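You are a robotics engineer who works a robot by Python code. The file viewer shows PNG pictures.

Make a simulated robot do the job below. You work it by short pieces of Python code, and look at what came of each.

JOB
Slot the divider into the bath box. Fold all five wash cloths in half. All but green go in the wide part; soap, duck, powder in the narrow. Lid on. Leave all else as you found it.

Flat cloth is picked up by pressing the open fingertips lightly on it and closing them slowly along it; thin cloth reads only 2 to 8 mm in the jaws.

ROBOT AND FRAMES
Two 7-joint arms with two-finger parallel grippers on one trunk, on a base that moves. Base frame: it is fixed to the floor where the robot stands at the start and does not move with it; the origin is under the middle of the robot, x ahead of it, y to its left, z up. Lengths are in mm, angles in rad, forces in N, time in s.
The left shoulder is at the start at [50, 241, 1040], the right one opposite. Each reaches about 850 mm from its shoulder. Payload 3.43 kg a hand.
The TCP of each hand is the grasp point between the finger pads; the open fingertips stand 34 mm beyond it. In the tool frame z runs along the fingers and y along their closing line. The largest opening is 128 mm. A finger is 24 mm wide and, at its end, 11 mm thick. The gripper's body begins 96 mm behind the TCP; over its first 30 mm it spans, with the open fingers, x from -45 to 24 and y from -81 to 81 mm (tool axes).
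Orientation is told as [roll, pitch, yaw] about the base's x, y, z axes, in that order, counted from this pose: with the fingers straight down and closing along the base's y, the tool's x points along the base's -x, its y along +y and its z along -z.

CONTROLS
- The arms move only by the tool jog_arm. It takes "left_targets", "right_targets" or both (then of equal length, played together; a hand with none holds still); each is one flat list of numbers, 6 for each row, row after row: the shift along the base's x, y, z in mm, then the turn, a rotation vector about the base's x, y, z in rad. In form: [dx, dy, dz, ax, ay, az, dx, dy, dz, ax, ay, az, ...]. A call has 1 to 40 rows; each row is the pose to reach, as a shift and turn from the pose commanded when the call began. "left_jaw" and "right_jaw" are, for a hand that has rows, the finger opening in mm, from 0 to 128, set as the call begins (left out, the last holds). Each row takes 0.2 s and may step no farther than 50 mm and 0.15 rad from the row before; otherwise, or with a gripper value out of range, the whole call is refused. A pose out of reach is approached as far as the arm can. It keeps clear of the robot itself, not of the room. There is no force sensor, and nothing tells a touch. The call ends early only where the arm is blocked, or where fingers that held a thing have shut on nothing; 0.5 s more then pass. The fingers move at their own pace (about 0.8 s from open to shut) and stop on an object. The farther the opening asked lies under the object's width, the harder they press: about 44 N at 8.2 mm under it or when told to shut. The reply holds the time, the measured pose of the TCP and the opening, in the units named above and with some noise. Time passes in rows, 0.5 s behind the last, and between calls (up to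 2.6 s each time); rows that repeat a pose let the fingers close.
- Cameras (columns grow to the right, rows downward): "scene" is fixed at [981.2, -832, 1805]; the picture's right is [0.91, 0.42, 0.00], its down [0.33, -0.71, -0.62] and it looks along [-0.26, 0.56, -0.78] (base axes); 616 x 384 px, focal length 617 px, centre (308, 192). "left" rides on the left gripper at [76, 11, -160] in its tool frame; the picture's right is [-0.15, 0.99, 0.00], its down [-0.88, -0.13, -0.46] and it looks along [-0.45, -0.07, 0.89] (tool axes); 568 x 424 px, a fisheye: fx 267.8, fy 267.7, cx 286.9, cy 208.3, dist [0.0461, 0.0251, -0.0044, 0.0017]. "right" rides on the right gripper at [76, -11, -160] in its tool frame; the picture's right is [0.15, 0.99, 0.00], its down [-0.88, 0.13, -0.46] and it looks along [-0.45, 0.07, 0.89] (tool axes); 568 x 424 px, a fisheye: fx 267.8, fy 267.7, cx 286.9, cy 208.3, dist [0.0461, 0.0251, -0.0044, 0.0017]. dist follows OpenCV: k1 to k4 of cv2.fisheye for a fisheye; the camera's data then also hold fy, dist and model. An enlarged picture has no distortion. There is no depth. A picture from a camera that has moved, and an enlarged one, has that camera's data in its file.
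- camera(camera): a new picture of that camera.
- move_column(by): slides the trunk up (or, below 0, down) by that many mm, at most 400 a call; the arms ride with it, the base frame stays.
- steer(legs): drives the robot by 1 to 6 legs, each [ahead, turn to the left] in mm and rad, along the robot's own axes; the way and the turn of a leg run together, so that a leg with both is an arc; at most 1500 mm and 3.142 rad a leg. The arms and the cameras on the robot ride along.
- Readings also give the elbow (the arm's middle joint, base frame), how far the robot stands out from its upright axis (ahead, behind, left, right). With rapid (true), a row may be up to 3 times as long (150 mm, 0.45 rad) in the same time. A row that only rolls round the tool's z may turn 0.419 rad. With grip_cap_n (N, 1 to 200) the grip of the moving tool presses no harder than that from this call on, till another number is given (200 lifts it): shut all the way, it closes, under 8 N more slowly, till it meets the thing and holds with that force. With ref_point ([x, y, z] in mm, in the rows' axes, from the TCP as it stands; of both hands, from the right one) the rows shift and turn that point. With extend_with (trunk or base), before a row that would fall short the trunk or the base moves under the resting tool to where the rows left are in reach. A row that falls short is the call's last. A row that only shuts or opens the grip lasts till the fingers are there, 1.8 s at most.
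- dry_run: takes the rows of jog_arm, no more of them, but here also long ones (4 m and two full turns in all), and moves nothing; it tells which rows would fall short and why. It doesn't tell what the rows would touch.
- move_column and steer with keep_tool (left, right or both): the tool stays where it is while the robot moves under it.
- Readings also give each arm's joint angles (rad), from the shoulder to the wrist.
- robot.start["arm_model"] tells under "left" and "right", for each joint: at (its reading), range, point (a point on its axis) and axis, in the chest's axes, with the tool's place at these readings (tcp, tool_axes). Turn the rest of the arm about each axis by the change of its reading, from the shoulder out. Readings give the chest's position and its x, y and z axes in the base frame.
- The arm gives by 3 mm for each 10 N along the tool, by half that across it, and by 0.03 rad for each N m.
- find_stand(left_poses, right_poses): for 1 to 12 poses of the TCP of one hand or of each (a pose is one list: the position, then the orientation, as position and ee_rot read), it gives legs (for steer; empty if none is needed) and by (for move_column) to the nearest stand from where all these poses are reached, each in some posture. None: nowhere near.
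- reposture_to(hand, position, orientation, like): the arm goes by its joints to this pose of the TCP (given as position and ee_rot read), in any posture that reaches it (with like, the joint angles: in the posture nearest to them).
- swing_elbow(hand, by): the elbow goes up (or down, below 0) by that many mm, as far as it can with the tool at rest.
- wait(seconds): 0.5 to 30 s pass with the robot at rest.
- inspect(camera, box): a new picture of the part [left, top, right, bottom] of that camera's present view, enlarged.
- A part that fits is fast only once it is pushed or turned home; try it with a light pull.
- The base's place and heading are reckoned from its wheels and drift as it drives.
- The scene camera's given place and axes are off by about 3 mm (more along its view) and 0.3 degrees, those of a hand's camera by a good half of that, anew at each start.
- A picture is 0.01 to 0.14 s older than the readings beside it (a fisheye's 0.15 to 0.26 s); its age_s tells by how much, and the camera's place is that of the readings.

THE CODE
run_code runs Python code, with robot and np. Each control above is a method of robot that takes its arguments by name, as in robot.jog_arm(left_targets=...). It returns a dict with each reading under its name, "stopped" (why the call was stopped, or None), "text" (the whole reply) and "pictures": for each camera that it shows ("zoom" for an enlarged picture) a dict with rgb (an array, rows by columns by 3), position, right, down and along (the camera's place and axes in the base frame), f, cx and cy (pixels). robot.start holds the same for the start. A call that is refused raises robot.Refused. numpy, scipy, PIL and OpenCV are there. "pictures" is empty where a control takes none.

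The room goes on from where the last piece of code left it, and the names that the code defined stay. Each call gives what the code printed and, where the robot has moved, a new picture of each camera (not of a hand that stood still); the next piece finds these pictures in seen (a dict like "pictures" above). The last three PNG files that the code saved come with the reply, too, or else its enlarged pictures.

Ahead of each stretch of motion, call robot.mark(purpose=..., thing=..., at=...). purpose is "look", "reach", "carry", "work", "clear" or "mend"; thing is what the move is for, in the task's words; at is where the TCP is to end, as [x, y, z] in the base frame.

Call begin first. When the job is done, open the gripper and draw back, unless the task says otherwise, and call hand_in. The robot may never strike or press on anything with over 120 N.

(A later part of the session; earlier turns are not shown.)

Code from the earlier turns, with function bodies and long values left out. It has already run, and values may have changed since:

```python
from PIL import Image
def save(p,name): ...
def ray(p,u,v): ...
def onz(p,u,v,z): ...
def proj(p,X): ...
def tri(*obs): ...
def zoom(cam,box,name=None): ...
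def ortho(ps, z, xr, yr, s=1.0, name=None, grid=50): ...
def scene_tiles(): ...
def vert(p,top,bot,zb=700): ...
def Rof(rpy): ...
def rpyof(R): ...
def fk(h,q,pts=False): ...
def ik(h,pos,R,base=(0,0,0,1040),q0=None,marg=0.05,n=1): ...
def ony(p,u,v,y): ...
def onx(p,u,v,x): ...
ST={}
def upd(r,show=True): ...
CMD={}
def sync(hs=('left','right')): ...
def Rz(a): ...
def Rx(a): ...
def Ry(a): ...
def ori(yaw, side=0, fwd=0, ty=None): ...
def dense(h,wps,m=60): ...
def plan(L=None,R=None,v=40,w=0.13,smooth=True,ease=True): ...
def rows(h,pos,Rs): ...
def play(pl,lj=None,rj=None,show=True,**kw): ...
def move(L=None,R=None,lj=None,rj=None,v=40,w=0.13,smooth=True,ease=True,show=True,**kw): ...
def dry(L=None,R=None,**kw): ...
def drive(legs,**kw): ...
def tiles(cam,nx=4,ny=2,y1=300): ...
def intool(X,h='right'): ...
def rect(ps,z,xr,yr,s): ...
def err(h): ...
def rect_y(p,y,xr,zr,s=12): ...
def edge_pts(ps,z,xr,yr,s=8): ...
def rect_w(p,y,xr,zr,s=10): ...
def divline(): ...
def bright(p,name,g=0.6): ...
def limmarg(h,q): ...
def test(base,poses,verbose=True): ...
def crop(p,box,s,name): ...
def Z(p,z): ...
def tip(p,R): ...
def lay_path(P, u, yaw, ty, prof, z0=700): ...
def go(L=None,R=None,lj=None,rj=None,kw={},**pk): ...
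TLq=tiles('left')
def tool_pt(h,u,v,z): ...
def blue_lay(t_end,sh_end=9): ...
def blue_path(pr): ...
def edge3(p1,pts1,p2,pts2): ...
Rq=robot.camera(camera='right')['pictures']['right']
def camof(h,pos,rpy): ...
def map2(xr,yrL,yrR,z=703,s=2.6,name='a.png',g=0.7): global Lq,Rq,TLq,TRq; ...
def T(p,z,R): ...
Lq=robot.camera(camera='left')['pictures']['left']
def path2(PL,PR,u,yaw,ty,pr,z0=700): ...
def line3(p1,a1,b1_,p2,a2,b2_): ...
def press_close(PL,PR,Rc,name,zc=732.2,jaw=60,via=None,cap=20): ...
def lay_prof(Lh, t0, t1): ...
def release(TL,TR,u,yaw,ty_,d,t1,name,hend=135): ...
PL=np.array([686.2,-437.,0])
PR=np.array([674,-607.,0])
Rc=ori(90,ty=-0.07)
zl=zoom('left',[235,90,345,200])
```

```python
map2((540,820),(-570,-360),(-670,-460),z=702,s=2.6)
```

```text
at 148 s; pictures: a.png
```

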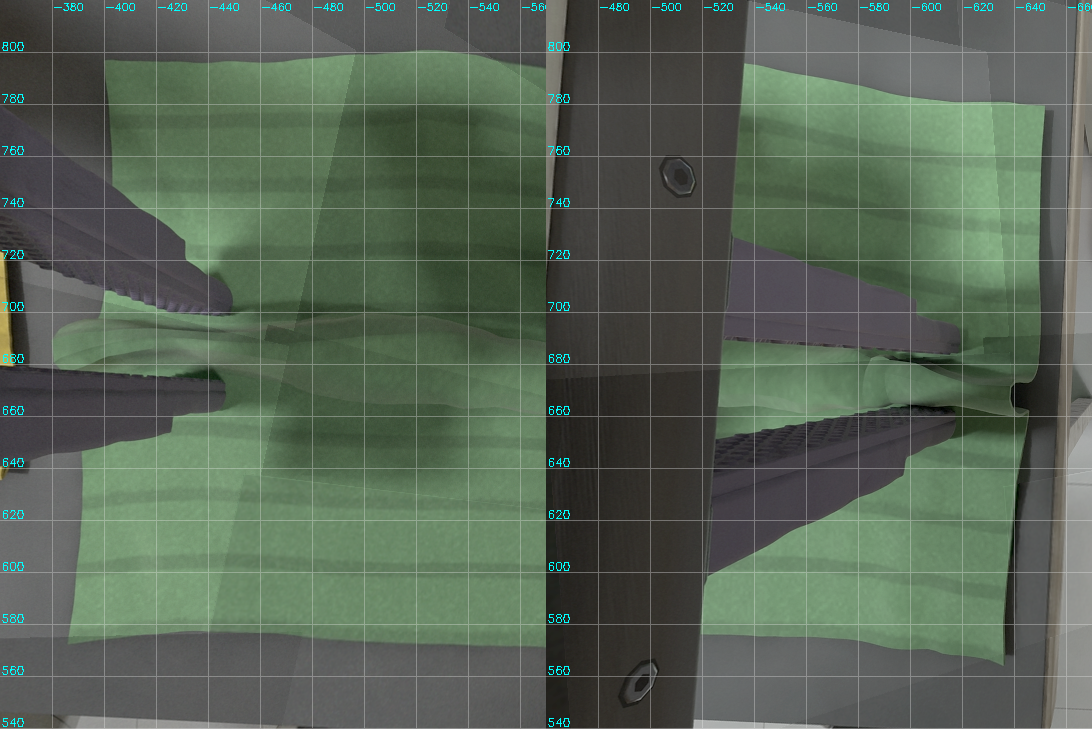

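```python
def waitshut(th=4.5):
    for i in range(4):
        o=max(ST['left_opening'],ST['right_opening'])
        if o<th: break
        upd(robot.wait(seconds=float(np.clip((o-2)/11,0.5,5))),show=False)
    print('open',ST['left_opening'],ST['right_opening'],'t',ST['clock'])
waitshut()
map2((540,820),(-570,-360),(-670,-460),z=702,s=2.6)
```

```text
open 2.3 8.8 t 151.5
at 151 s; pictures: scene, right, left, a.png
```

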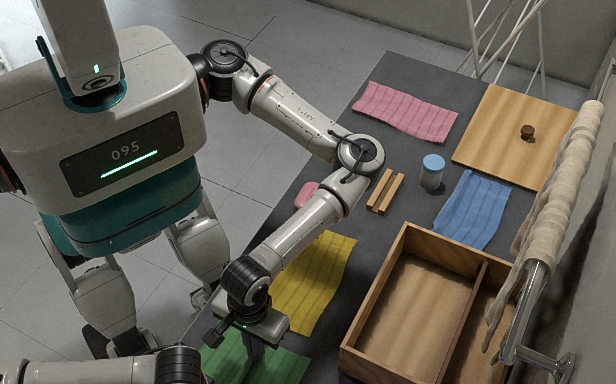

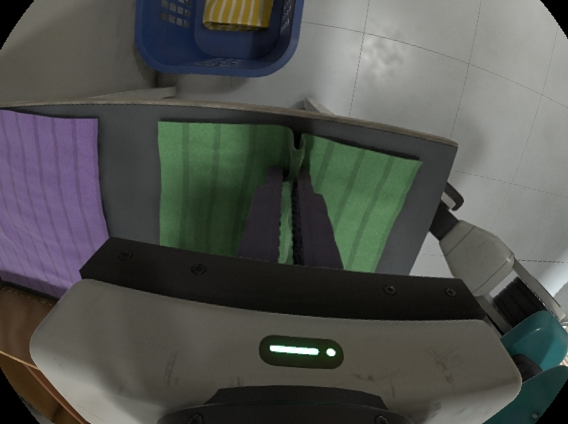

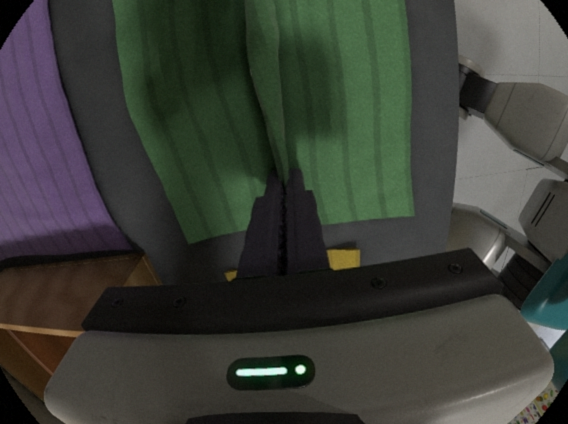

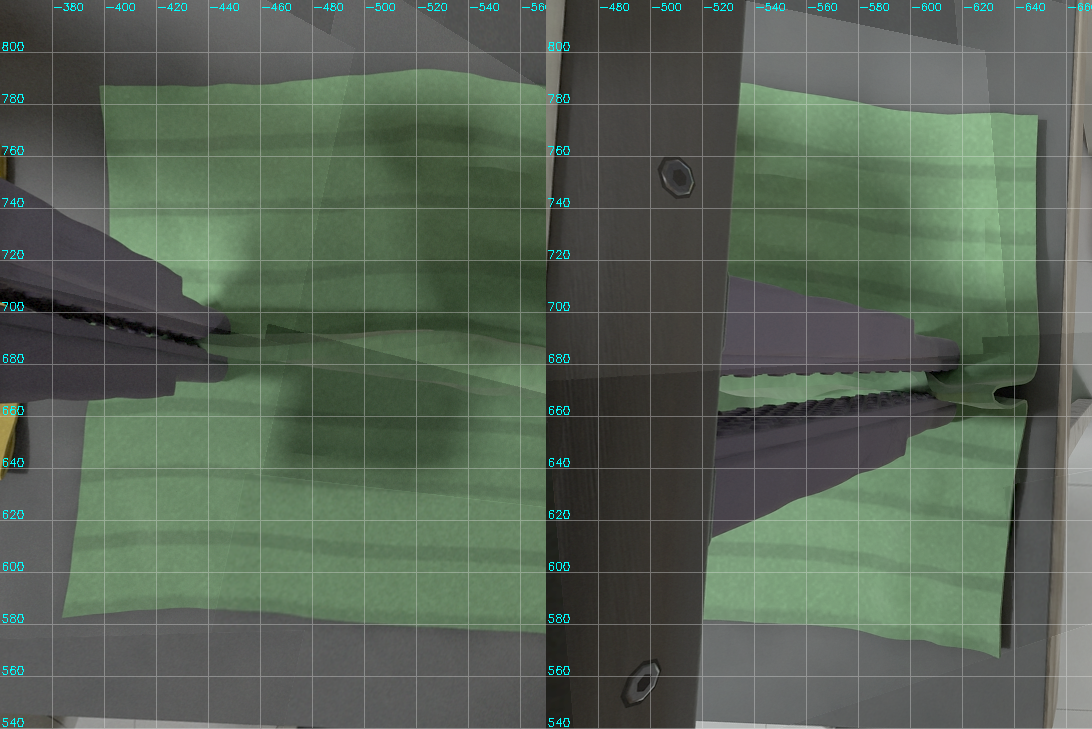

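```python
r=move(R=[(CMD['right'][0]+[0,0,0.8],None)],rj=0,grip_cap_n=28,ease=False)
if ST['right_opening']<6:
    ty_=-0.05; u=np.array([-np.cos(ty_),-np.sin(ty_)])
    TL=np.array([772,-437.,0]);TR=np.array([763.5,-606.,0])
    L=lay_path(PL,u,90,ty_,[(0,55,2),(-15,116,5)])+lay_path(TL,u,90,ty_,[(0,124,8)])
    R=lay_path(PR,u,90,ty_,[(0,55,2),(-15,116,5)])+lay_path(TR,u,90,ty_,[(0,124,8)])
    robot.mark(purpose='work',thing='green wash cloth',at=list(R[-1][0].round()))
    pr=[(3,109,8),(30,95,10),(74,82,15),(103,53,21),(120,22,26),(125,13,27)]
    r=go(L,R,v=[20,22,20])
    L,R=path2(TL,TR,u,90,ty_,pr); dry(L,R,v=[15,22,22,20,18,14])
```

```text
stopped: None | t 152.5
left [686.3, -437.4, 735.5] [-0.004, 0.004, 1.503] open 2.3 q [1.361, 0.4, -1.539, 1.742, -1.773, 1.552, 0.22] elb [753.0, -144.0, 980.0]
right [674.6, -606.1, 735.7] [-0.002, 0.002, 1.506] open 2.3 q [1.358, 0.419, -1.487, 1.487, -1.765, 1.552, 2.178] elb [408.0, -744.0, 981.0]
base [292.4, -272.6, -0.518] chest [289.6, -274.6, 1041.1]
right err [0.6 0.9 1.5] [-0.002  0.     0.005] rows 1
stopped: None | t 155.2
left [768.0, -436.6, 858.0] [-0.14, 0.005, 1.52] open 2.3 q [1.585, 0.429, -1.429, 1.63, -1.691, 1.724, 0.079] elb [760.0, -137.0, 1048.0]
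right [758.2, -605.5, 857.8] [-0.138, -0.002, 1.524] open 2.3 q [1.559, 0.255, -1.377, 1.218, -1.71, 1.621, 2.047] elb [449.0, -712.0, 1041.0]
base [292.4, -272.6, -0.518] chest [289.9, -274.8, 1041.1]
left err [0.7 0.2 0.3] [-0.005 -0.    -0.001] rows 11
right err [-0.6  0.3  0.1] [0.002 0.002 0.003] rows 11
11 rows: every row is in reach
at 155 s; pictures: scene, right, left
```

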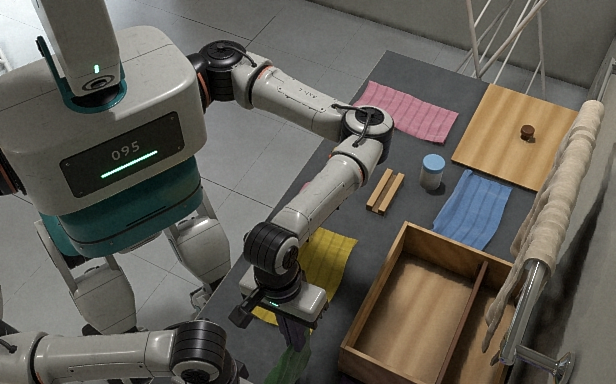

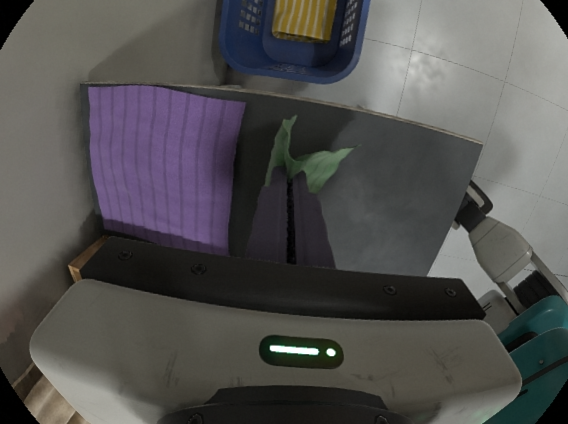

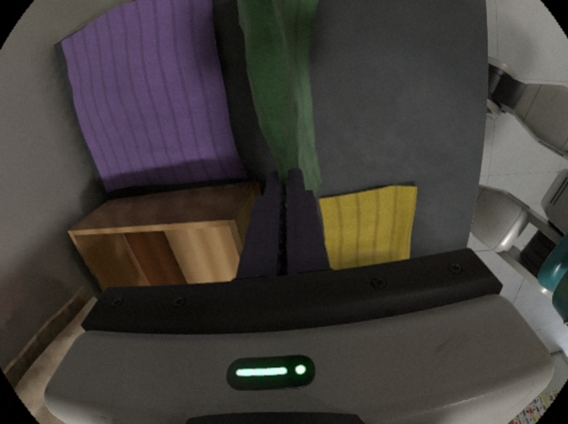

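```python
zr=zoom('right',[230,90,380,240]); bright(zr,'a.png',0.6)
zl=zoom('left',[200,0,380,200]); bright(zl,'b.png',0.6)
zs=zoom('scene',[230,290,360,384]); bright(zs,'c.png',0.6)
```

```text
at 156 s; pictures: a.png, b.png, c.png
```

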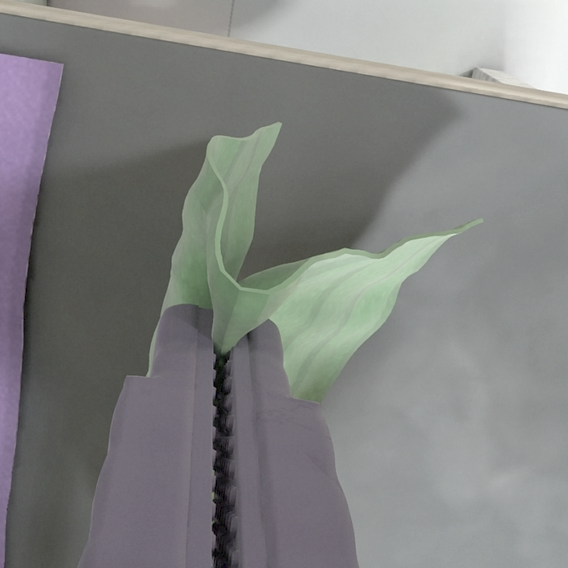

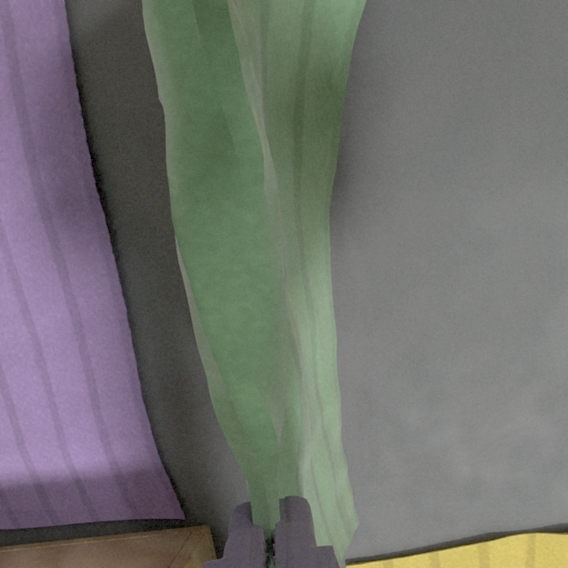

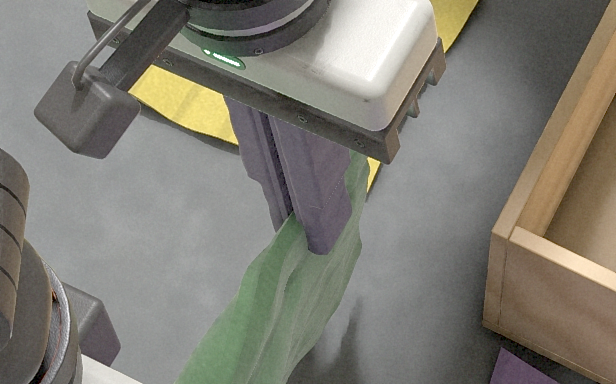

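```python
r=drive([[0,0.22]],keep_tool='both')
u=np.array([np.cos(ty_),np.sin(ty_)])
TL=np.array([586,-433.,0]);TR=np.array([577.5,-602.,0])
L,R=path2(TL,TR,u,90,ty_,[(0,124,2)])
pr=[(3,109,3),(28,96,6),(68,82,11),(98,53,17),(114,22,22),(119,13,23)]
L2,R2=path2(TL,TR,u,90,ty_,pr)
dry(L+L2,R+R2,v=[25,15,22,22,20,18,14]); print(L2[-1][0],L2[-1][1][:,2])
```

```text
stopped: None | t 159.1
left [767.4, -436.5, 857.6] [-0.14, -0.002, 1.518] open 2.3 q [1.602, 0.106, -1.45, 1.356, -1.707, 1.688, -0.089] elb [709.0, -138.0, 1053.0]
right [759.2, -605.1, 857.5] [-0.138, 0.0, 1.522] open 2.3 q [1.527, 0.613, -1.347, 1.517, -1.7, 1.656, 2.204] elb [472.0, -753.0, 1034.0]
base [291.4, -275.7, -0.299] chest [289.9, -274.8, 1041.1]
18 rows: every row is in reach
[ 718.12  -439.611  744.297] [-0.39   0.02  -0.921]
at 159 s; pictures: scene
```

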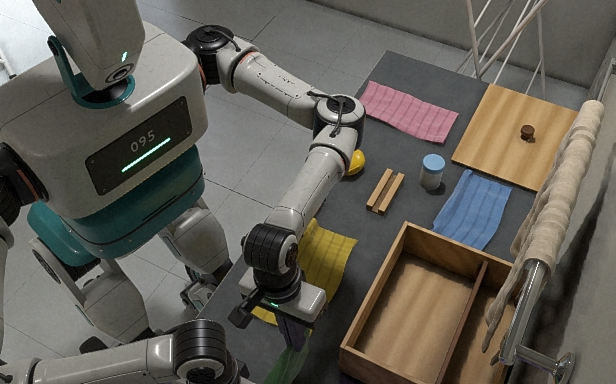

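```python
robot.mark(purpose='work',thing='green wash cloth',at=list(R2[-1][0].round()))
r=go(L,R,v=25)
if r: r=go(L2,R2,v=[12,22,22,20,18,14])
map2((530,780),(-570,-360),(-670,-460),z=703,s=2.6)
```

```text
stopped: None | t 161.8
left [587.0, -433.4, 857.6] [0.037, -0.002, 1.518] open 2.3 q [1.599, 0.044, -1.433, 1.747, -1.484, 1.689, 0.389] elb [703.0, -156.0, 1053.0]
right [578.1, -601.8, 857.9] [0.031, 0.002, 1.524] open 2.3 q [1.482, 0.967, -1.285, 2.121, -1.477, 1.799, 2.478] elb [378.0, -810.0, 1031.0]
base [291.4, -275.7, -0.299] chest [290.0, -274.8, 1041.9]
left err [-0.2 -0.3 -0.4] [ 0.002  0.002 -0.003] rows 9
right err [-0.6  0.3 -0.1] [-0.002 -0.004  0.003] rows 9
stopped: None | t 164.6
left [717.9, -439.7, 744.6] [0.4, -0.002, 1.522] open 2.3 q [1.368, -0.002, -1.478, 0.942, -1.417, 1.676, -0.37] elb [693.0, -168.0, 980.0]
right [709.2, -608.5, 744.6] [0.396, -0.002, 1.52] open 2.3 q [1.419, 0.394, -1.555, 1.054, -1.508, 1.826, 1.998] elb [515.0, -702.0, 996.0]
base [291.4, -275.7, -0.299] chest [289.9, -274.8, 1040.2]
left err [-0.2 -0.1  0.3] [ 0.002 -0.002  0.001] rows 11
right err [-0.4  0.1  0.3] [ 0.002 -0.006 -0.001] rows 11
at 165 s; pictures: scene, right, left, a.png
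```

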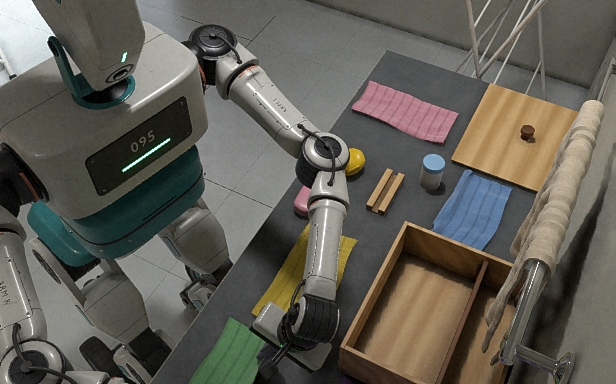

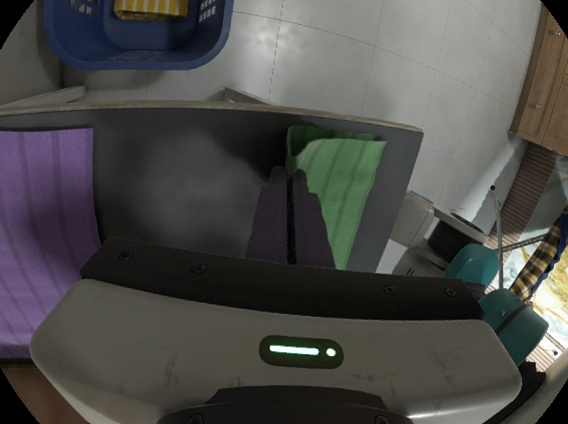

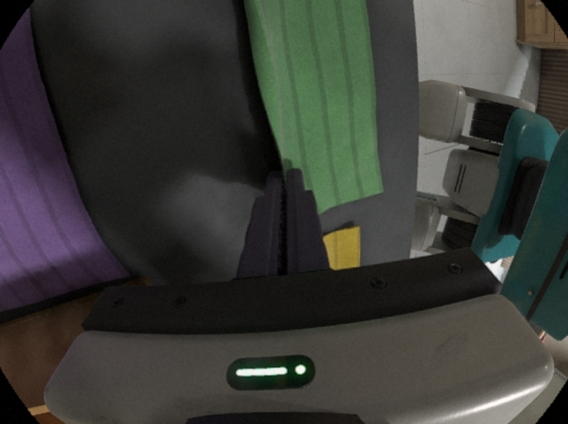

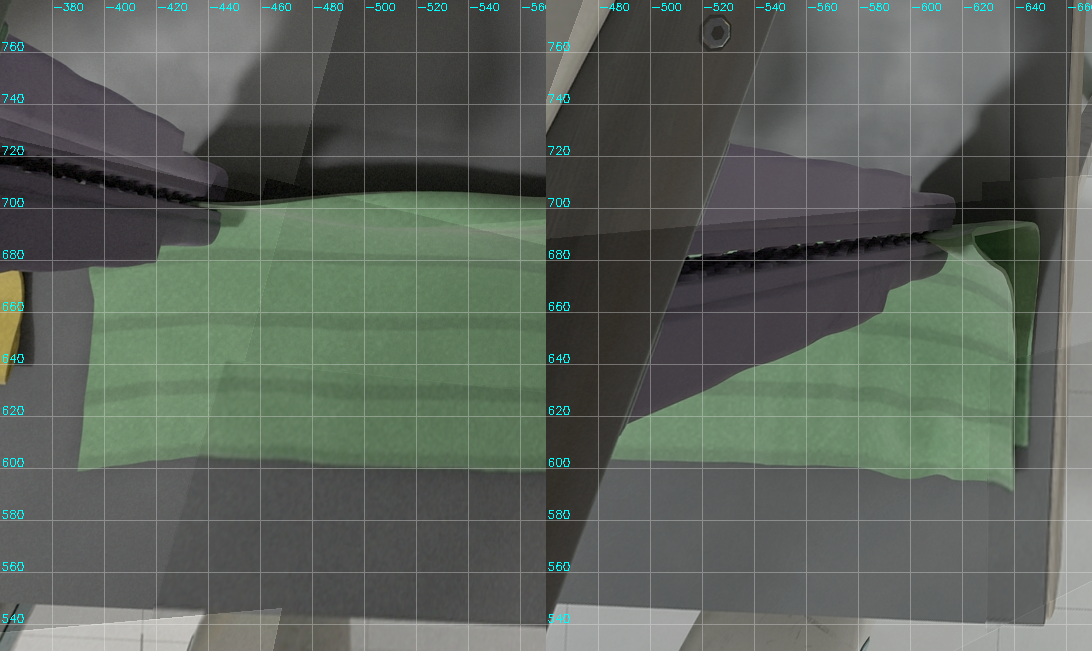

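```python
r=release(TL,TR,u,90,ty_,119,23,'green wash cloth')
```

```text
stopped: None | t 167.1
left [685.2, -438.5, 869.4] [0.0, 0.0, 1.522] open 22.5 q [1.639, 0.093, -1.447, 1.497, -1.511, 1.707, 0.093] elb [707.0, -142.0, 1064.0]
right [676.0, -607.1, 868.9] [0.0, 0.002, 1.52] open 22.3 q [1.599, 0.757, -1.403, 1.744, -1.52, 1.752, 2.316] elb [436.0, -780.0, 1050.0]
base [291.4, -275.7, -0.299] chest [290.0, -274.8, 1040.2]
left err [ 0.3 -0.6  0.4] [ 0.    -0.     0.001] rows 6
right err [-0.4 -0.2 -0.1] [-0.002  0.    -0.001] rows 6
at 167 s; pictures: scene, right, left
```

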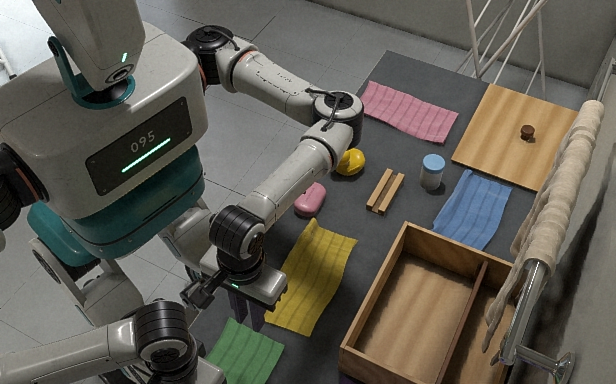

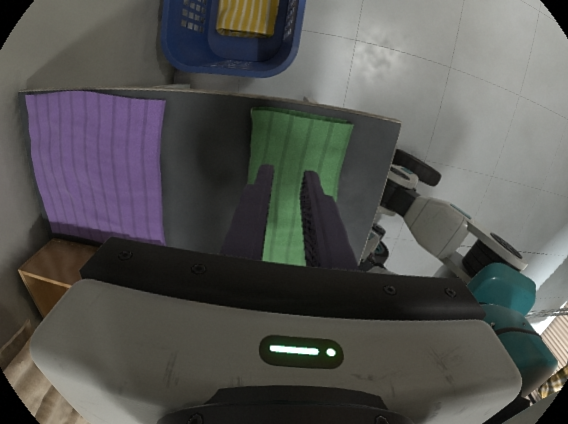

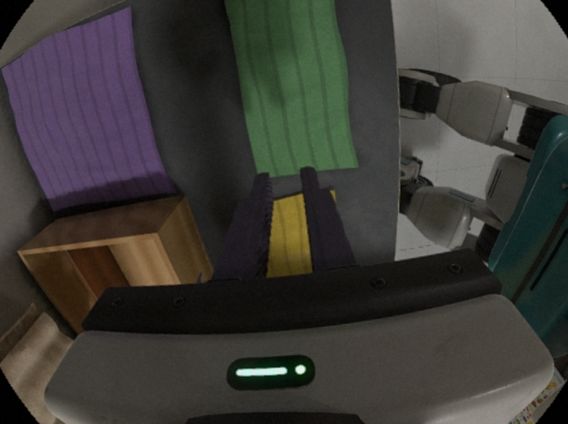

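```python
map2((560,780),(-620,-360),(-680,-420),z=703,s=2.4)
A=ortho([Lq]+TLq,702,(810,1130),(-690,-380),2.1,None,grid=20);B=ortho([Rq]+TRq,702,(810,1130),(-690,-380),2.1,None,grid=20)
Image.fromarray(np.hstack([A,B])).save('b.png')
zr=zoom('right',[235,80,385,200]); bright(zr,'c.png',0.6)
```

```text
at 167 s; pictures: a.png, b.png, c.png
```

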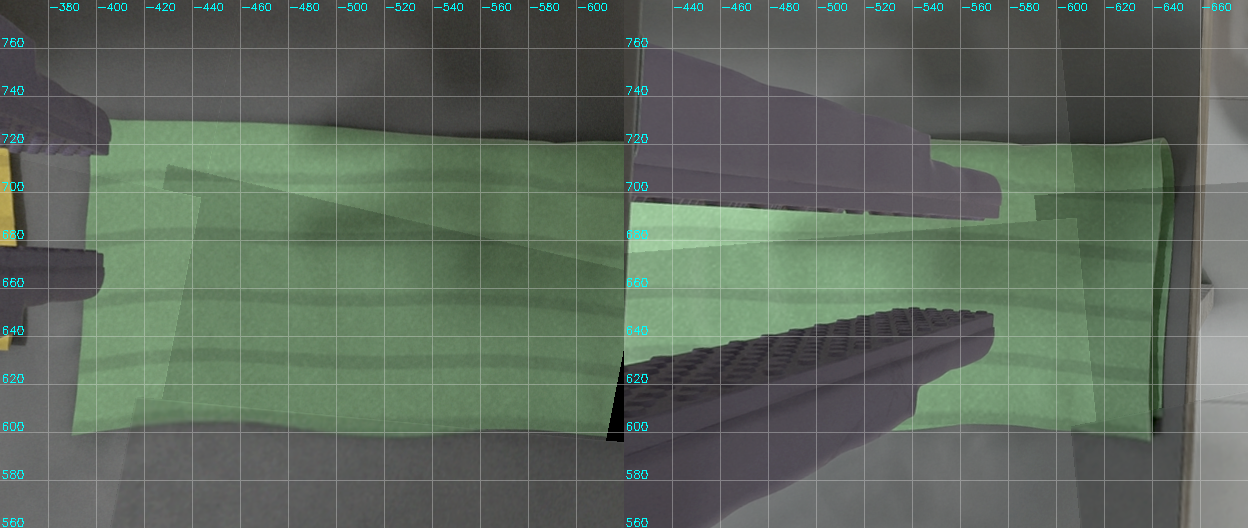

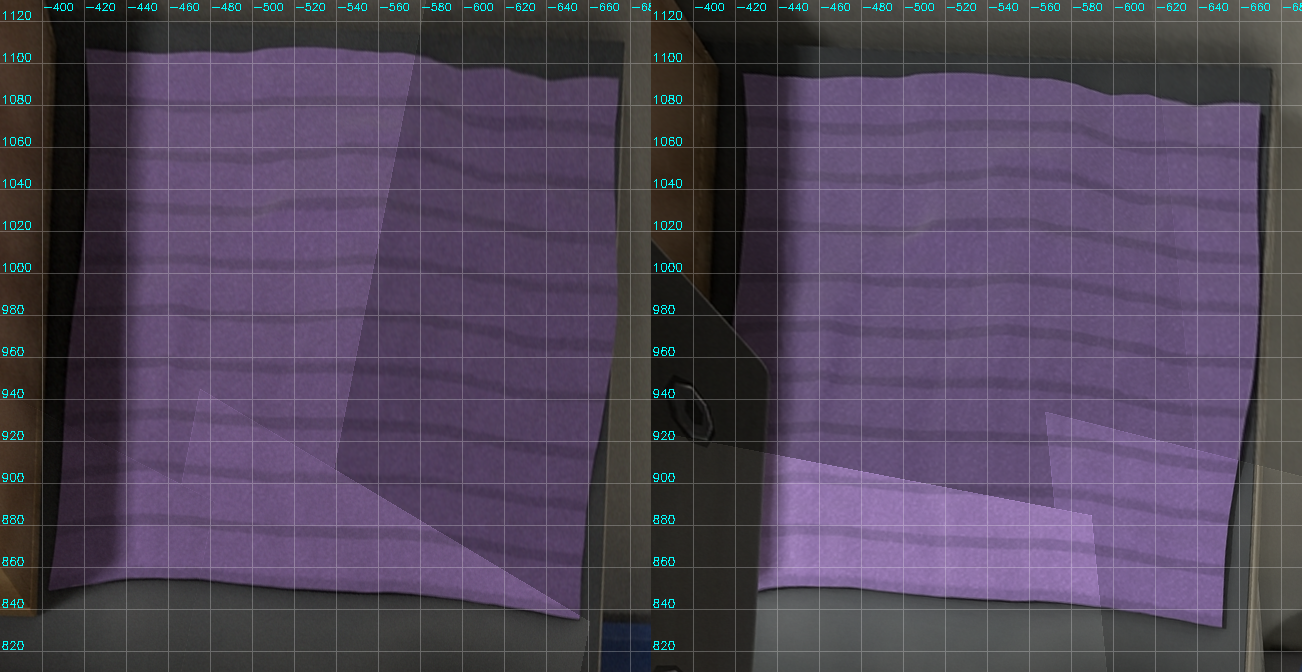

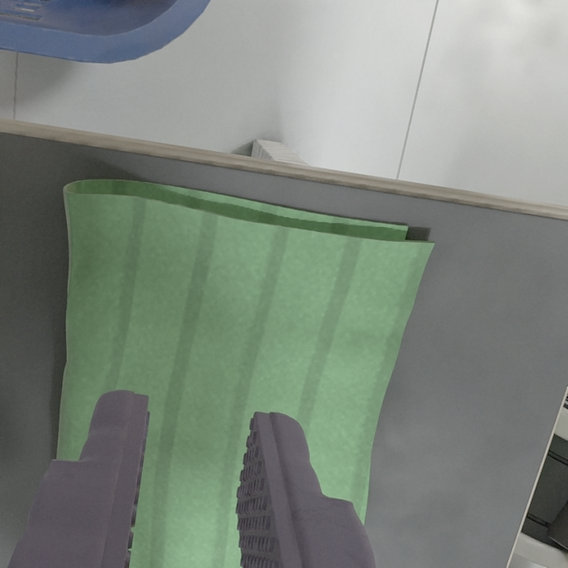

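```python
robot.mark(purpose='reach',thing='purple wash cloth',at=[884,-620,735])
r=drive([[95,0]])
Rc=ori(90,ty=-0.07)
PL=np.array([897,-452.,0]);PR=np.array([885,-621.,0])
r=go([T(PL+[-12,0,0],850,Rc),T(PL,800,Rc)],[T(PR+[-12,0,0],850,Rc),T(PR,800,Rc)],lj=60,rj=60,v=40)
```

```text
stopped: None | t 168.4
left [775.2, -465.5, 869.2] [0.0, 0.0, 1.522] open 22.5 q [1.639, 0.094, -1.447, 1.499, -1.511, 1.707, 0.093] elb [797.0, -169.0, 1064.0]
right [766.4, -634.4, 868.5] [0.003, 0.0, 1.52] open 22.3 q [1.597, 0.754, -1.403, 1.738, -1.518, 1.754, 2.314] elb [527.0, -807.0, 1050.0]
base [379.4, -301.5, -0.292] chest [380.0, -302.6, 1040.2]
stopped: None | t 170.0
left [897.1, -452.3, 799.4] [0.003, -0.004, 1.504] open 60.5 q [1.536, 0.093, -1.529, 1.096, -1.616, 1.593, -0.339] elb [798.0, -169.0, 1030.0]
right [884.9, -621.1, 799.8] [0.0, 0.002, 1.508] open 60.3 q [1.51, 0.405, -1.475, 1.155, -1.651, 1.614, 2.082] elb [606.0, -733.0, 1024.0]
base [379.8, -301.6, -0.292] chest [380.2, -302.6, 1040.3]
left err [ 0.1 -0.3 -0.6] [0.004 0.003 0.003] rows 6
right err [-0.1 -0.1 -0.2] [-0.002  0.     0.007] rows 6
at 170 s; pictures: scene, right, left
```

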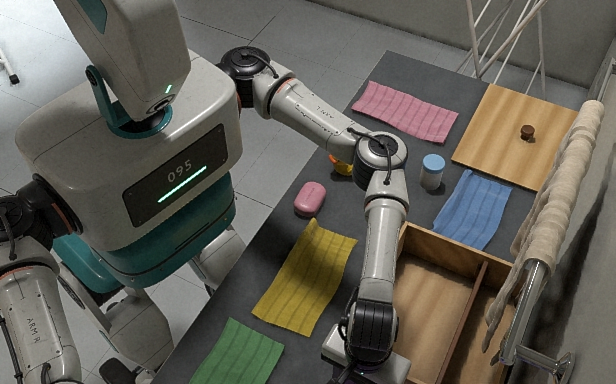

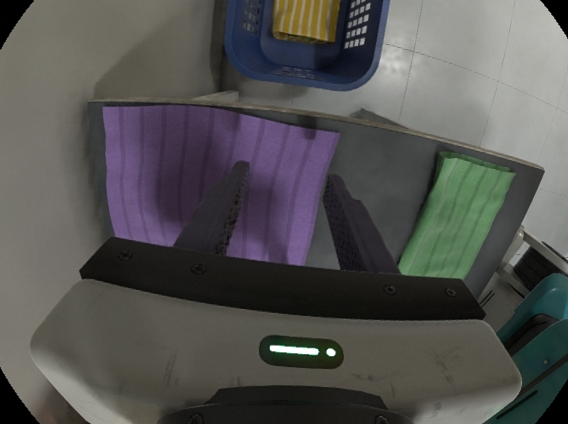

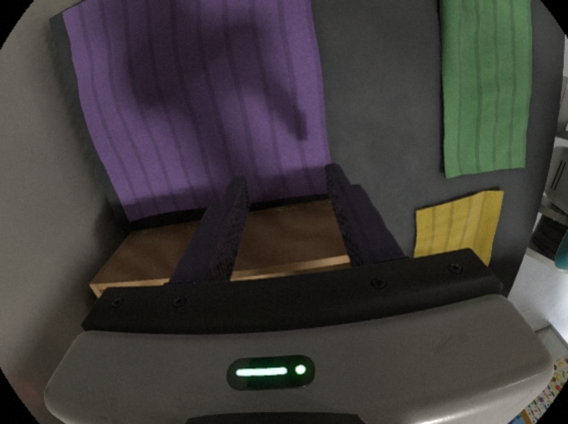

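```python
map2((810,1130),(-620,-370),(-700,-450),z=702,s=2.3)
```

```text
at 170 s; pictures: a.png
```

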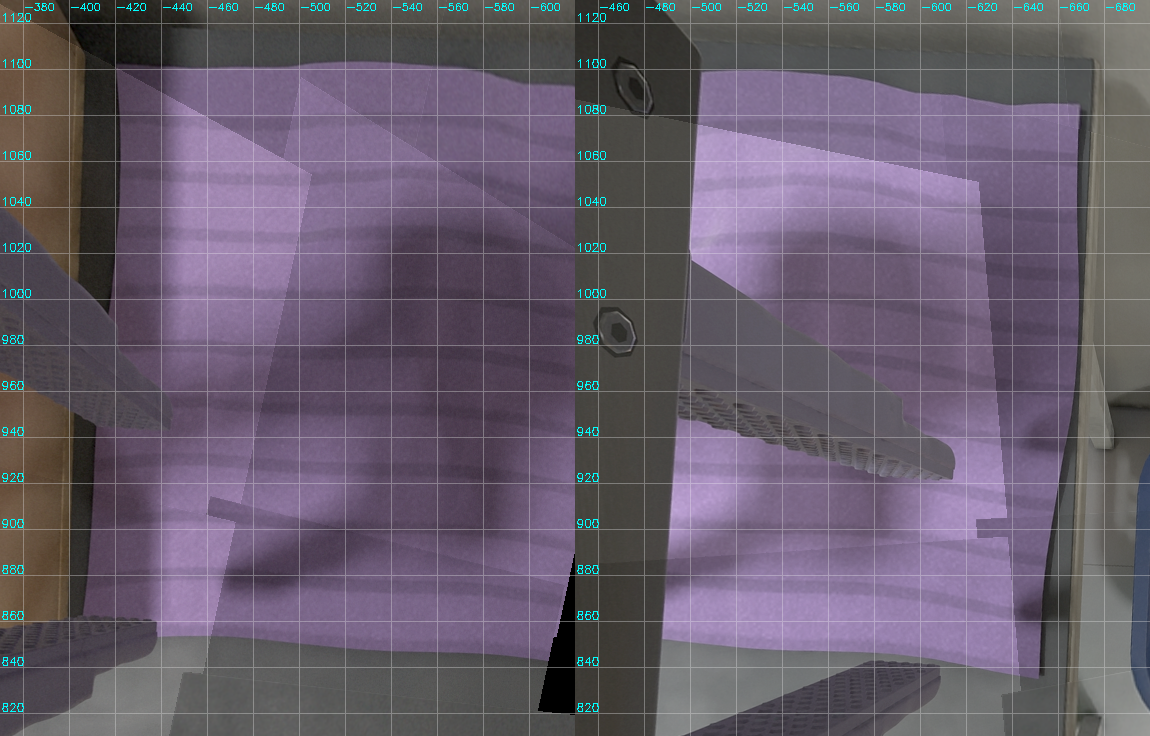

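```python
robot.mark(purpose='reach',thing='purple wash cloth',at=[885,-621,735])
r=go([T(PL,743,Rc),T(PL,733.8,Rc)],[T(PR,743,Rc),T(PR,733.8,Rc)],v=[25,4.5])
if r and min(err('left')[0][2],err('right')[0][2])>0.8:
    robot.mark(purpose='work',thing='purple wash cloth',at=[803,-617,735])
    d=np.array([-82,4,0])
    r=go([T(PL+d,733.8,Rc)],[T(PR+d,733.8,Rc)],v=14)
    robot.mark(purpose='reach',thing='purple wash cloth',at=[884,-618,735])
    r=go([T(PL+d+[3,0,0],750,Rc),T(PL,758,Rc)],[T(PR+d+[3,0,0],750,Rc),T(PR,758,Rc)],v=[12,30])
```

```text
stopped: None | t 171.3
left [897.0, -452.3, 735.8] [0.003, -0.002, 1.504] open 60.3 q [1.436, 0.082, -1.581, 1.065, -1.676, 1.491, -0.353] elb [795.0, -172.0, 999.0]
right [885.5, -620.8, 735.6] [0.002, 0.002, 1.499] open 60.3 q [1.408, 0.389, -1.511, 1.119, -1.705, 1.506, 2.073] elb [606.0, -728.0, 994.0]
base [379.8, -301.6, -0.292] chest [379.9, -302.4, 1040.4]
left err [ 0.  -0.3  2. ] [0.002 0.003 0.003] rows 6
right err [0.5 0.2 1.8] [-0.002  0.002 -0.002] rows 6
stopped: None | t 173.1
left [817.5, -448.5, 735.8] [-0.002, 0.0, 1.506] open 60.1 q [1.428, 0.157, -1.6, 1.429, -1.705, 1.501, -0.056] elb [800.0, -149.0, 995.0]
right [804.7, -617.0, 735.8] [-0.004, 0.002, 1.498] open 60.1 q [1.379, 0.632, -1.515, 1.585, -1.73, 1.513, 2.297] elb [554.0, -783.0, 991.0]
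base [379.8, -301.6, -0.292] chest [380.2, -302.5, 1040.3]
left err [ 2.5 -0.5  2. ] [-0.    -0.002  0.005] rows 7
right err [1.7 0.  2. ] [-0.002 -0.004 -0.003] rows 7
stopped: None | t 174.8
left [897.1, -451.8, 758.6] [0.005, -0.002, 1.504] open 60.5 q [1.473, 0.091, -1.562, 1.082, -1.653, 1.529, -0.346] elb [797.0, -170.0, 1010.0]
right [885.3, -620.5, 758.3] [0.004, 0.0, 1.499] open 60.3 q [1.438, 0.394, -1.487, 1.136, -1.693, 1.553, 2.08] elb [606.0, -730.0, 1003.0]
base [379.8, -301.6, -0.292] chest [380.2, -302.6, 1040.2]
left err [0.1 0.2 0.6] [0.002 0.005 0.003] rows 6
right err [0.3 0.5 0.3] [ 0.     0.004 -0.002] rows 6
at 175 s; pictures: scene, right, left
```

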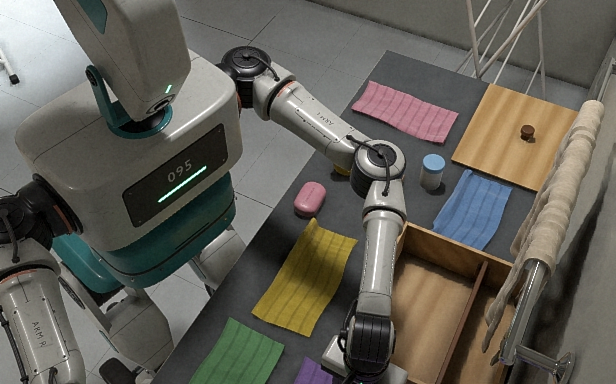

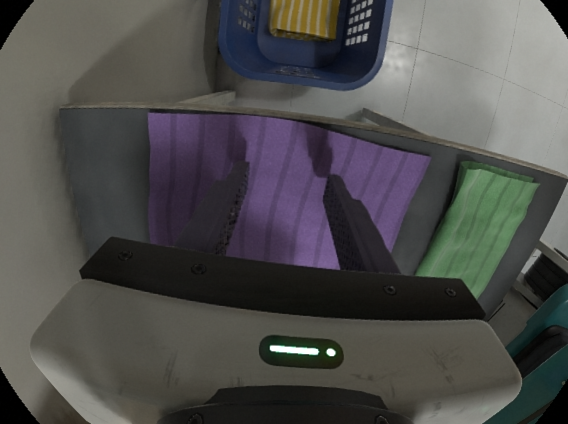

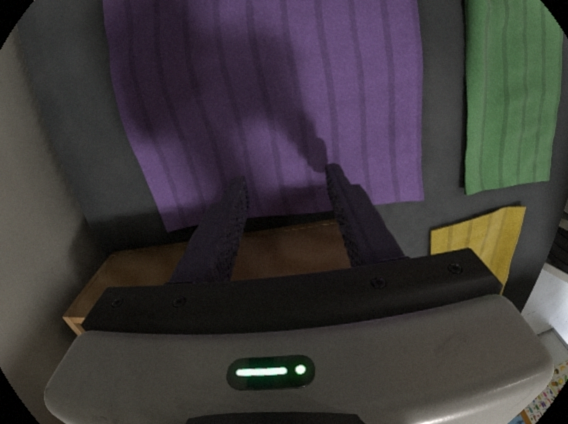

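```python
map2((740,1050),(-620,-370),(-700,-450),z=702,s=2.3)
```

```text
at 175 s; pictures: a.png
```

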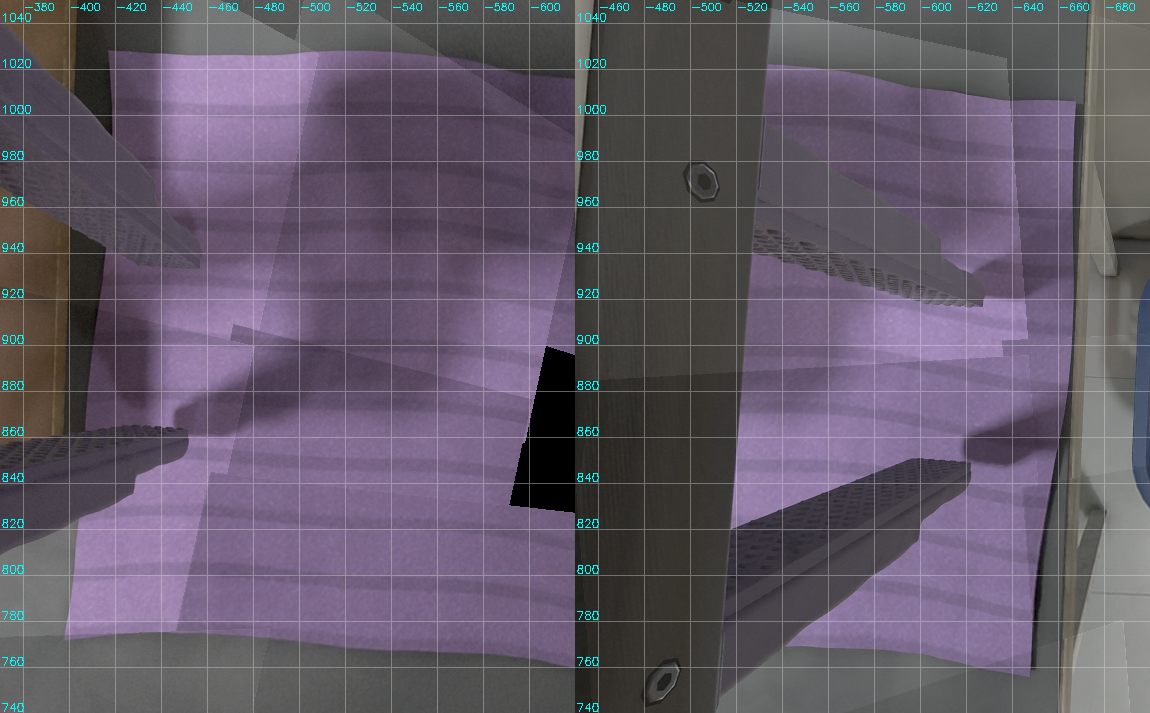

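```python
PL=np.array([899.3,-451.,0]);PR=np.array([885.7,-620.,0]); Rc=ori(90,fwd=0.15,ty=-0.075)
robot.mark(purpose='reach',thing='purple wash cloth',at=[886,-620,735])
r=go([T(PL,742,Rc),T(PL,733.6,Rc)],[T(PR,742,Rc),T(PR,733.6,Rc)],v=[12,4.5])
if r and min(err('left')[0][2],err('right')[0][2])>1.3:
    robot.mark(purpose='work',thing='purple wash cloth',at=[886,-620,735])
    r=move([(None,None)],[(None,None)],lj=0,rj=0,grip_cap_n=20,ease=False)
    waitshut()
```

```text
stopped: None | t 176.0
left [899.2, -451.3, 735.5] [0.0, -0.002, 1.496] open 60.5 q [1.436, 0.084, -1.583, 1.059, -1.676, 1.487, -0.367] elb [795.0, -171.0, 999.0]
right [885.9, -619.9, 735.4] [0.0, 0.002, 1.499] open 60.3 q [1.403, 0.387, -1.501, 1.119, -1.714, 1.51, 2.075] elb [606.0, -727.0, 993.0]
base [379.8, -301.6, -0.292] chest [379.8, -302.4, 1040.4]
left err [-0.  -0.3  1.9] [0.002 0.002 0.   ] rows 5
right err [0.3 0.1 1.8] [-0.002  0.003  0.003] rows 5
stopped: None | t 180.3
left [899.3, -451.6, 735.5] [-0.003, 0.004, 1.496] open 2.9 q [1.436, 0.089, -1.583, 1.068, -1.677, 1.482, -0.363] elb [795.0, -169.9, 999.0]
right [885.9, -619.3, 735.7] [-0.007, 0.002, 1.498] open 2.9 q [1.403, 0.391, -1.499, 1.127, -1.717, 1.504, 2.082] elb [606.0, -728.0, 992.0]
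base [379.8, -301.6, -0.292] chest [379.6, -302.4, 1040.2]
left err [ 0.1 -0.6  1.9] [-0.004 -0.     0.   ] rows 1
right err [0.3 0.7 2.1] [-0.002 -0.004  0.002] rows 1
open 2.9 2.9 t 180.3
at 180 s; pictures: scene, right, left
```

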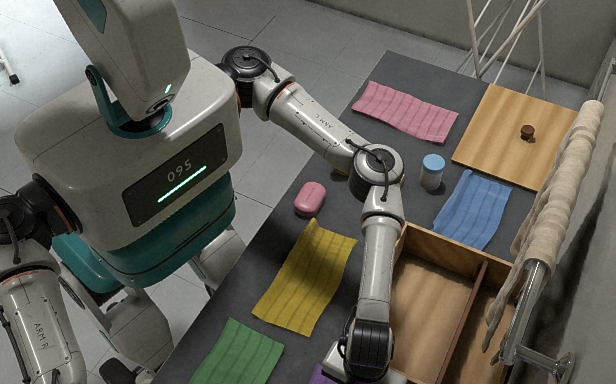

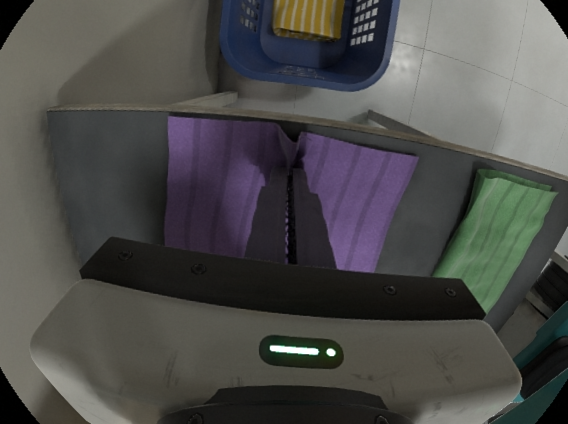

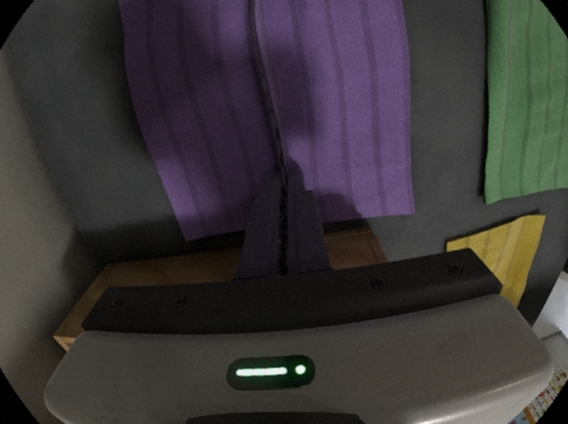

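```python
map2((750,1030),(-590,-380),(-690,-480),z=702,s=2.6)
print('finger outline',[tuple(np.round(onx(dict(position=np.array([76,-11,-160.]),right=np.array([0.1486,0.9889,0]),down=np.array([-0.88,0.1321,-0.4565]),along=np.array([-0.4514,0.068,0.8898]),f=267.8,fy=267.7,cx=286.9,cy=208.3,dist=Lq['dist'],model='fisheye'),*uv,12),1)) for uv in [(272,170),(270,186),(261,187),(254,212),(246,258),(306,172),(310,192),(319,194),(335,268)]])
```

```text
finger outline [(np.float64(12.0), np.float64(-12.2), np.float64(23.7)), (np.float64(12.0), np.float64(-11.9), np.float64(-6.6)), (np.float64(12.0), np.float64(-17.3), np.float64(-10.1)), (np.float64(12.0), np.float64(-17.9), np.float64(-42.7)), (np.float64(12.0), np.float64(-17.1), np.float64(-79.7)), (np.float64(12.0), np.float64(13.2), np.float64(30.1)), (np.float64(12.0), np.float64(13.2), np.float64(-7.4)), (np.float64(12.0), np.float64(18.8), np.float64(-8.5)), (np.float64(12.0), np.float64(17.7), np.float64(-79.6))]
at 180 s; pictures: a.png
```

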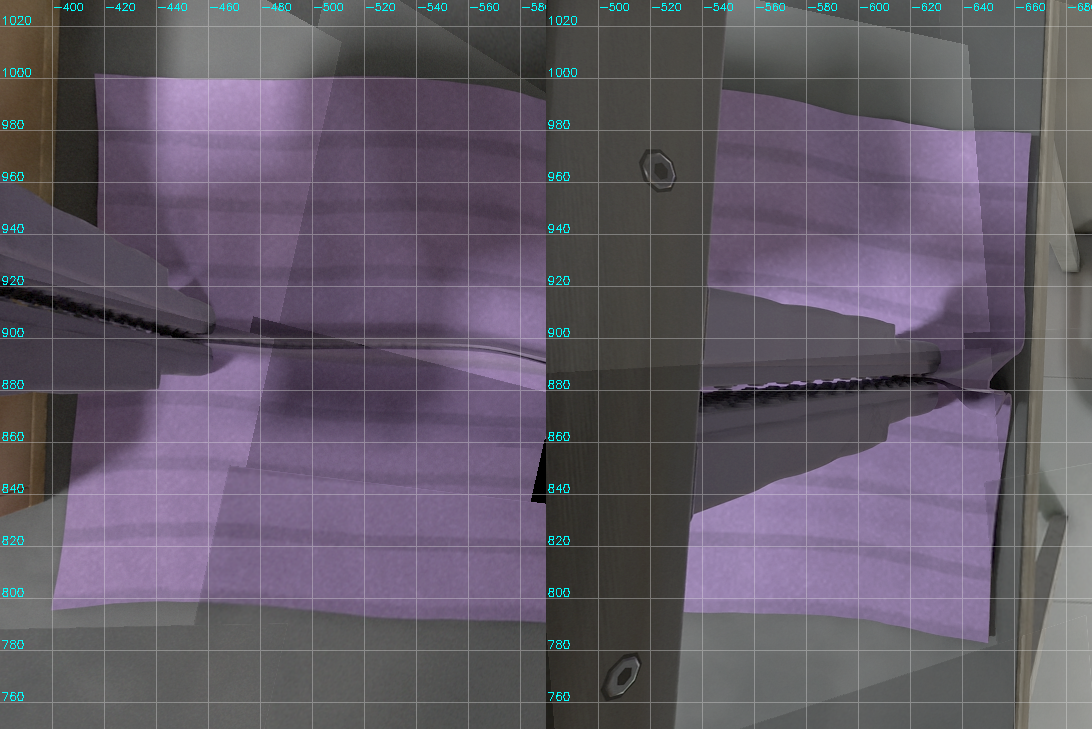

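```python
ty_=-0.04; u=np.array([-np.cos(ty_),-np.sin(ty_)])
robot.mark(purpose='work',thing='purple wash cloth',at=[880,-620,900])
L=lay_path(PL,u,90,-0.07,[(0,60,0),(4,130,2),(8,205,5)]); R=lay_path(PR,u,90,-0.07,[(0,60,0),(4,130,2),(4,205,5)])
BL=np.array([950,-162.,0]);BR=np.array([943.2,-331.,0])
L2=lay_path((PL*.7+BL*.3),u,90,ty_,[(8,226,8)])+lay_path(BL,u,90,ty_,[(0,222,12)]); R2=lay_path((PR*.7+BR*.3),u,90,ty_,[(4,226,8)])+lay_path(BR,u,90,ty_,[(0,222,12)])
r=go(L,R,v=[20,25,35])
if r:
    robot.mark(purpose='carry',thing='purple wash cloth',at=list(R2[-1][0].round()))
    r=go(L2,R2,v=30)
```

```text
stopped: None | t 182.6
left [888.8, -450.9, 939.4] [-0.084, -0.002, 1.503] open 2.9 q [1.773, 0.093, -1.433, 1.138, -1.534, 1.775, -0.284] elb [792.0, -168.0, 1105.0]
right [878.9, -619.3, 939.1] [-0.082, 0.0, 1.499] open 2.9 q [1.716, 0.429, -1.363, 1.21, -1.585, 1.798, 2.133] elb [598.0, -738.0, 1086.0]
base [379.8, -301.6, -0.292] chest [380.3, -302.7, 1040.2]
left err [ 0.5 -0.3  0.5] [-0.     0.003  0.002] rows 9
right err [0.2 0.4 0.2] [-0.002  0.005 -0.002] rows 9
NOT RUN: right hand would fall short: row 11 (row 11: the arm would meet the robot's body; short by 14.0 mm and 0.0 rad; no clear posture reaches the last pose from here; it does with the base 100.0 mm ahead and 0.0 to the left and the trunk moved by 150.0; with extend_with the robot looks for a place from which the rows are in reach)
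at 183 s; pictures: scene, right, left
```

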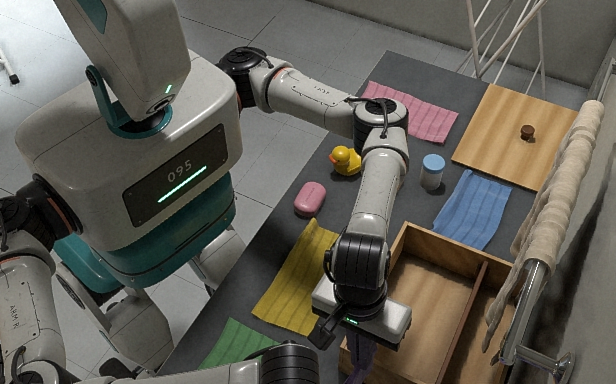

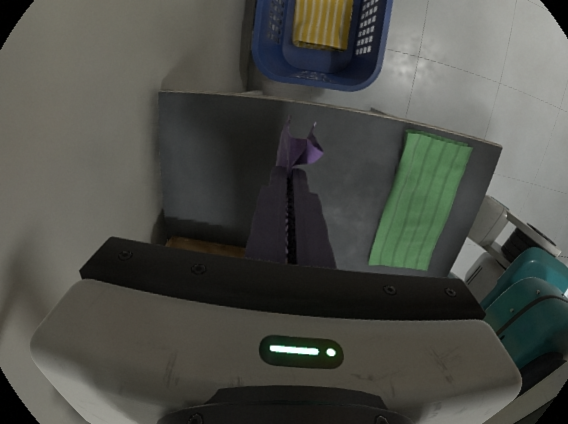

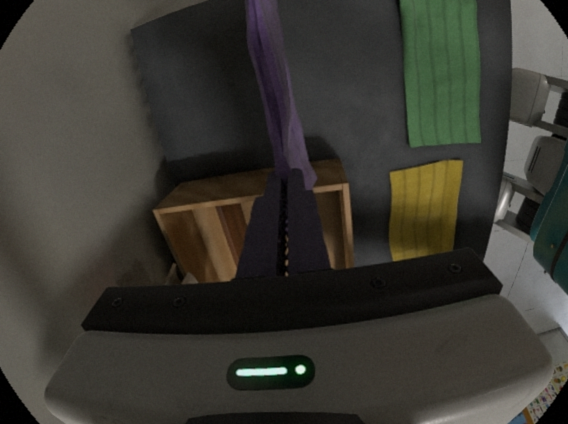

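```python
map2((810,1130),(-330,-60),(-430,-160),z=798,s=2.3)
zr=zoom('right',[230,90,380,240]); bright(zr,'b.png',0.6)
zs=zoom('scene',[380,200,520,340]); bright(zs,'c.png',0.7)
```

```text
at 184 s; pictures: a.png, b.png, c.png
```

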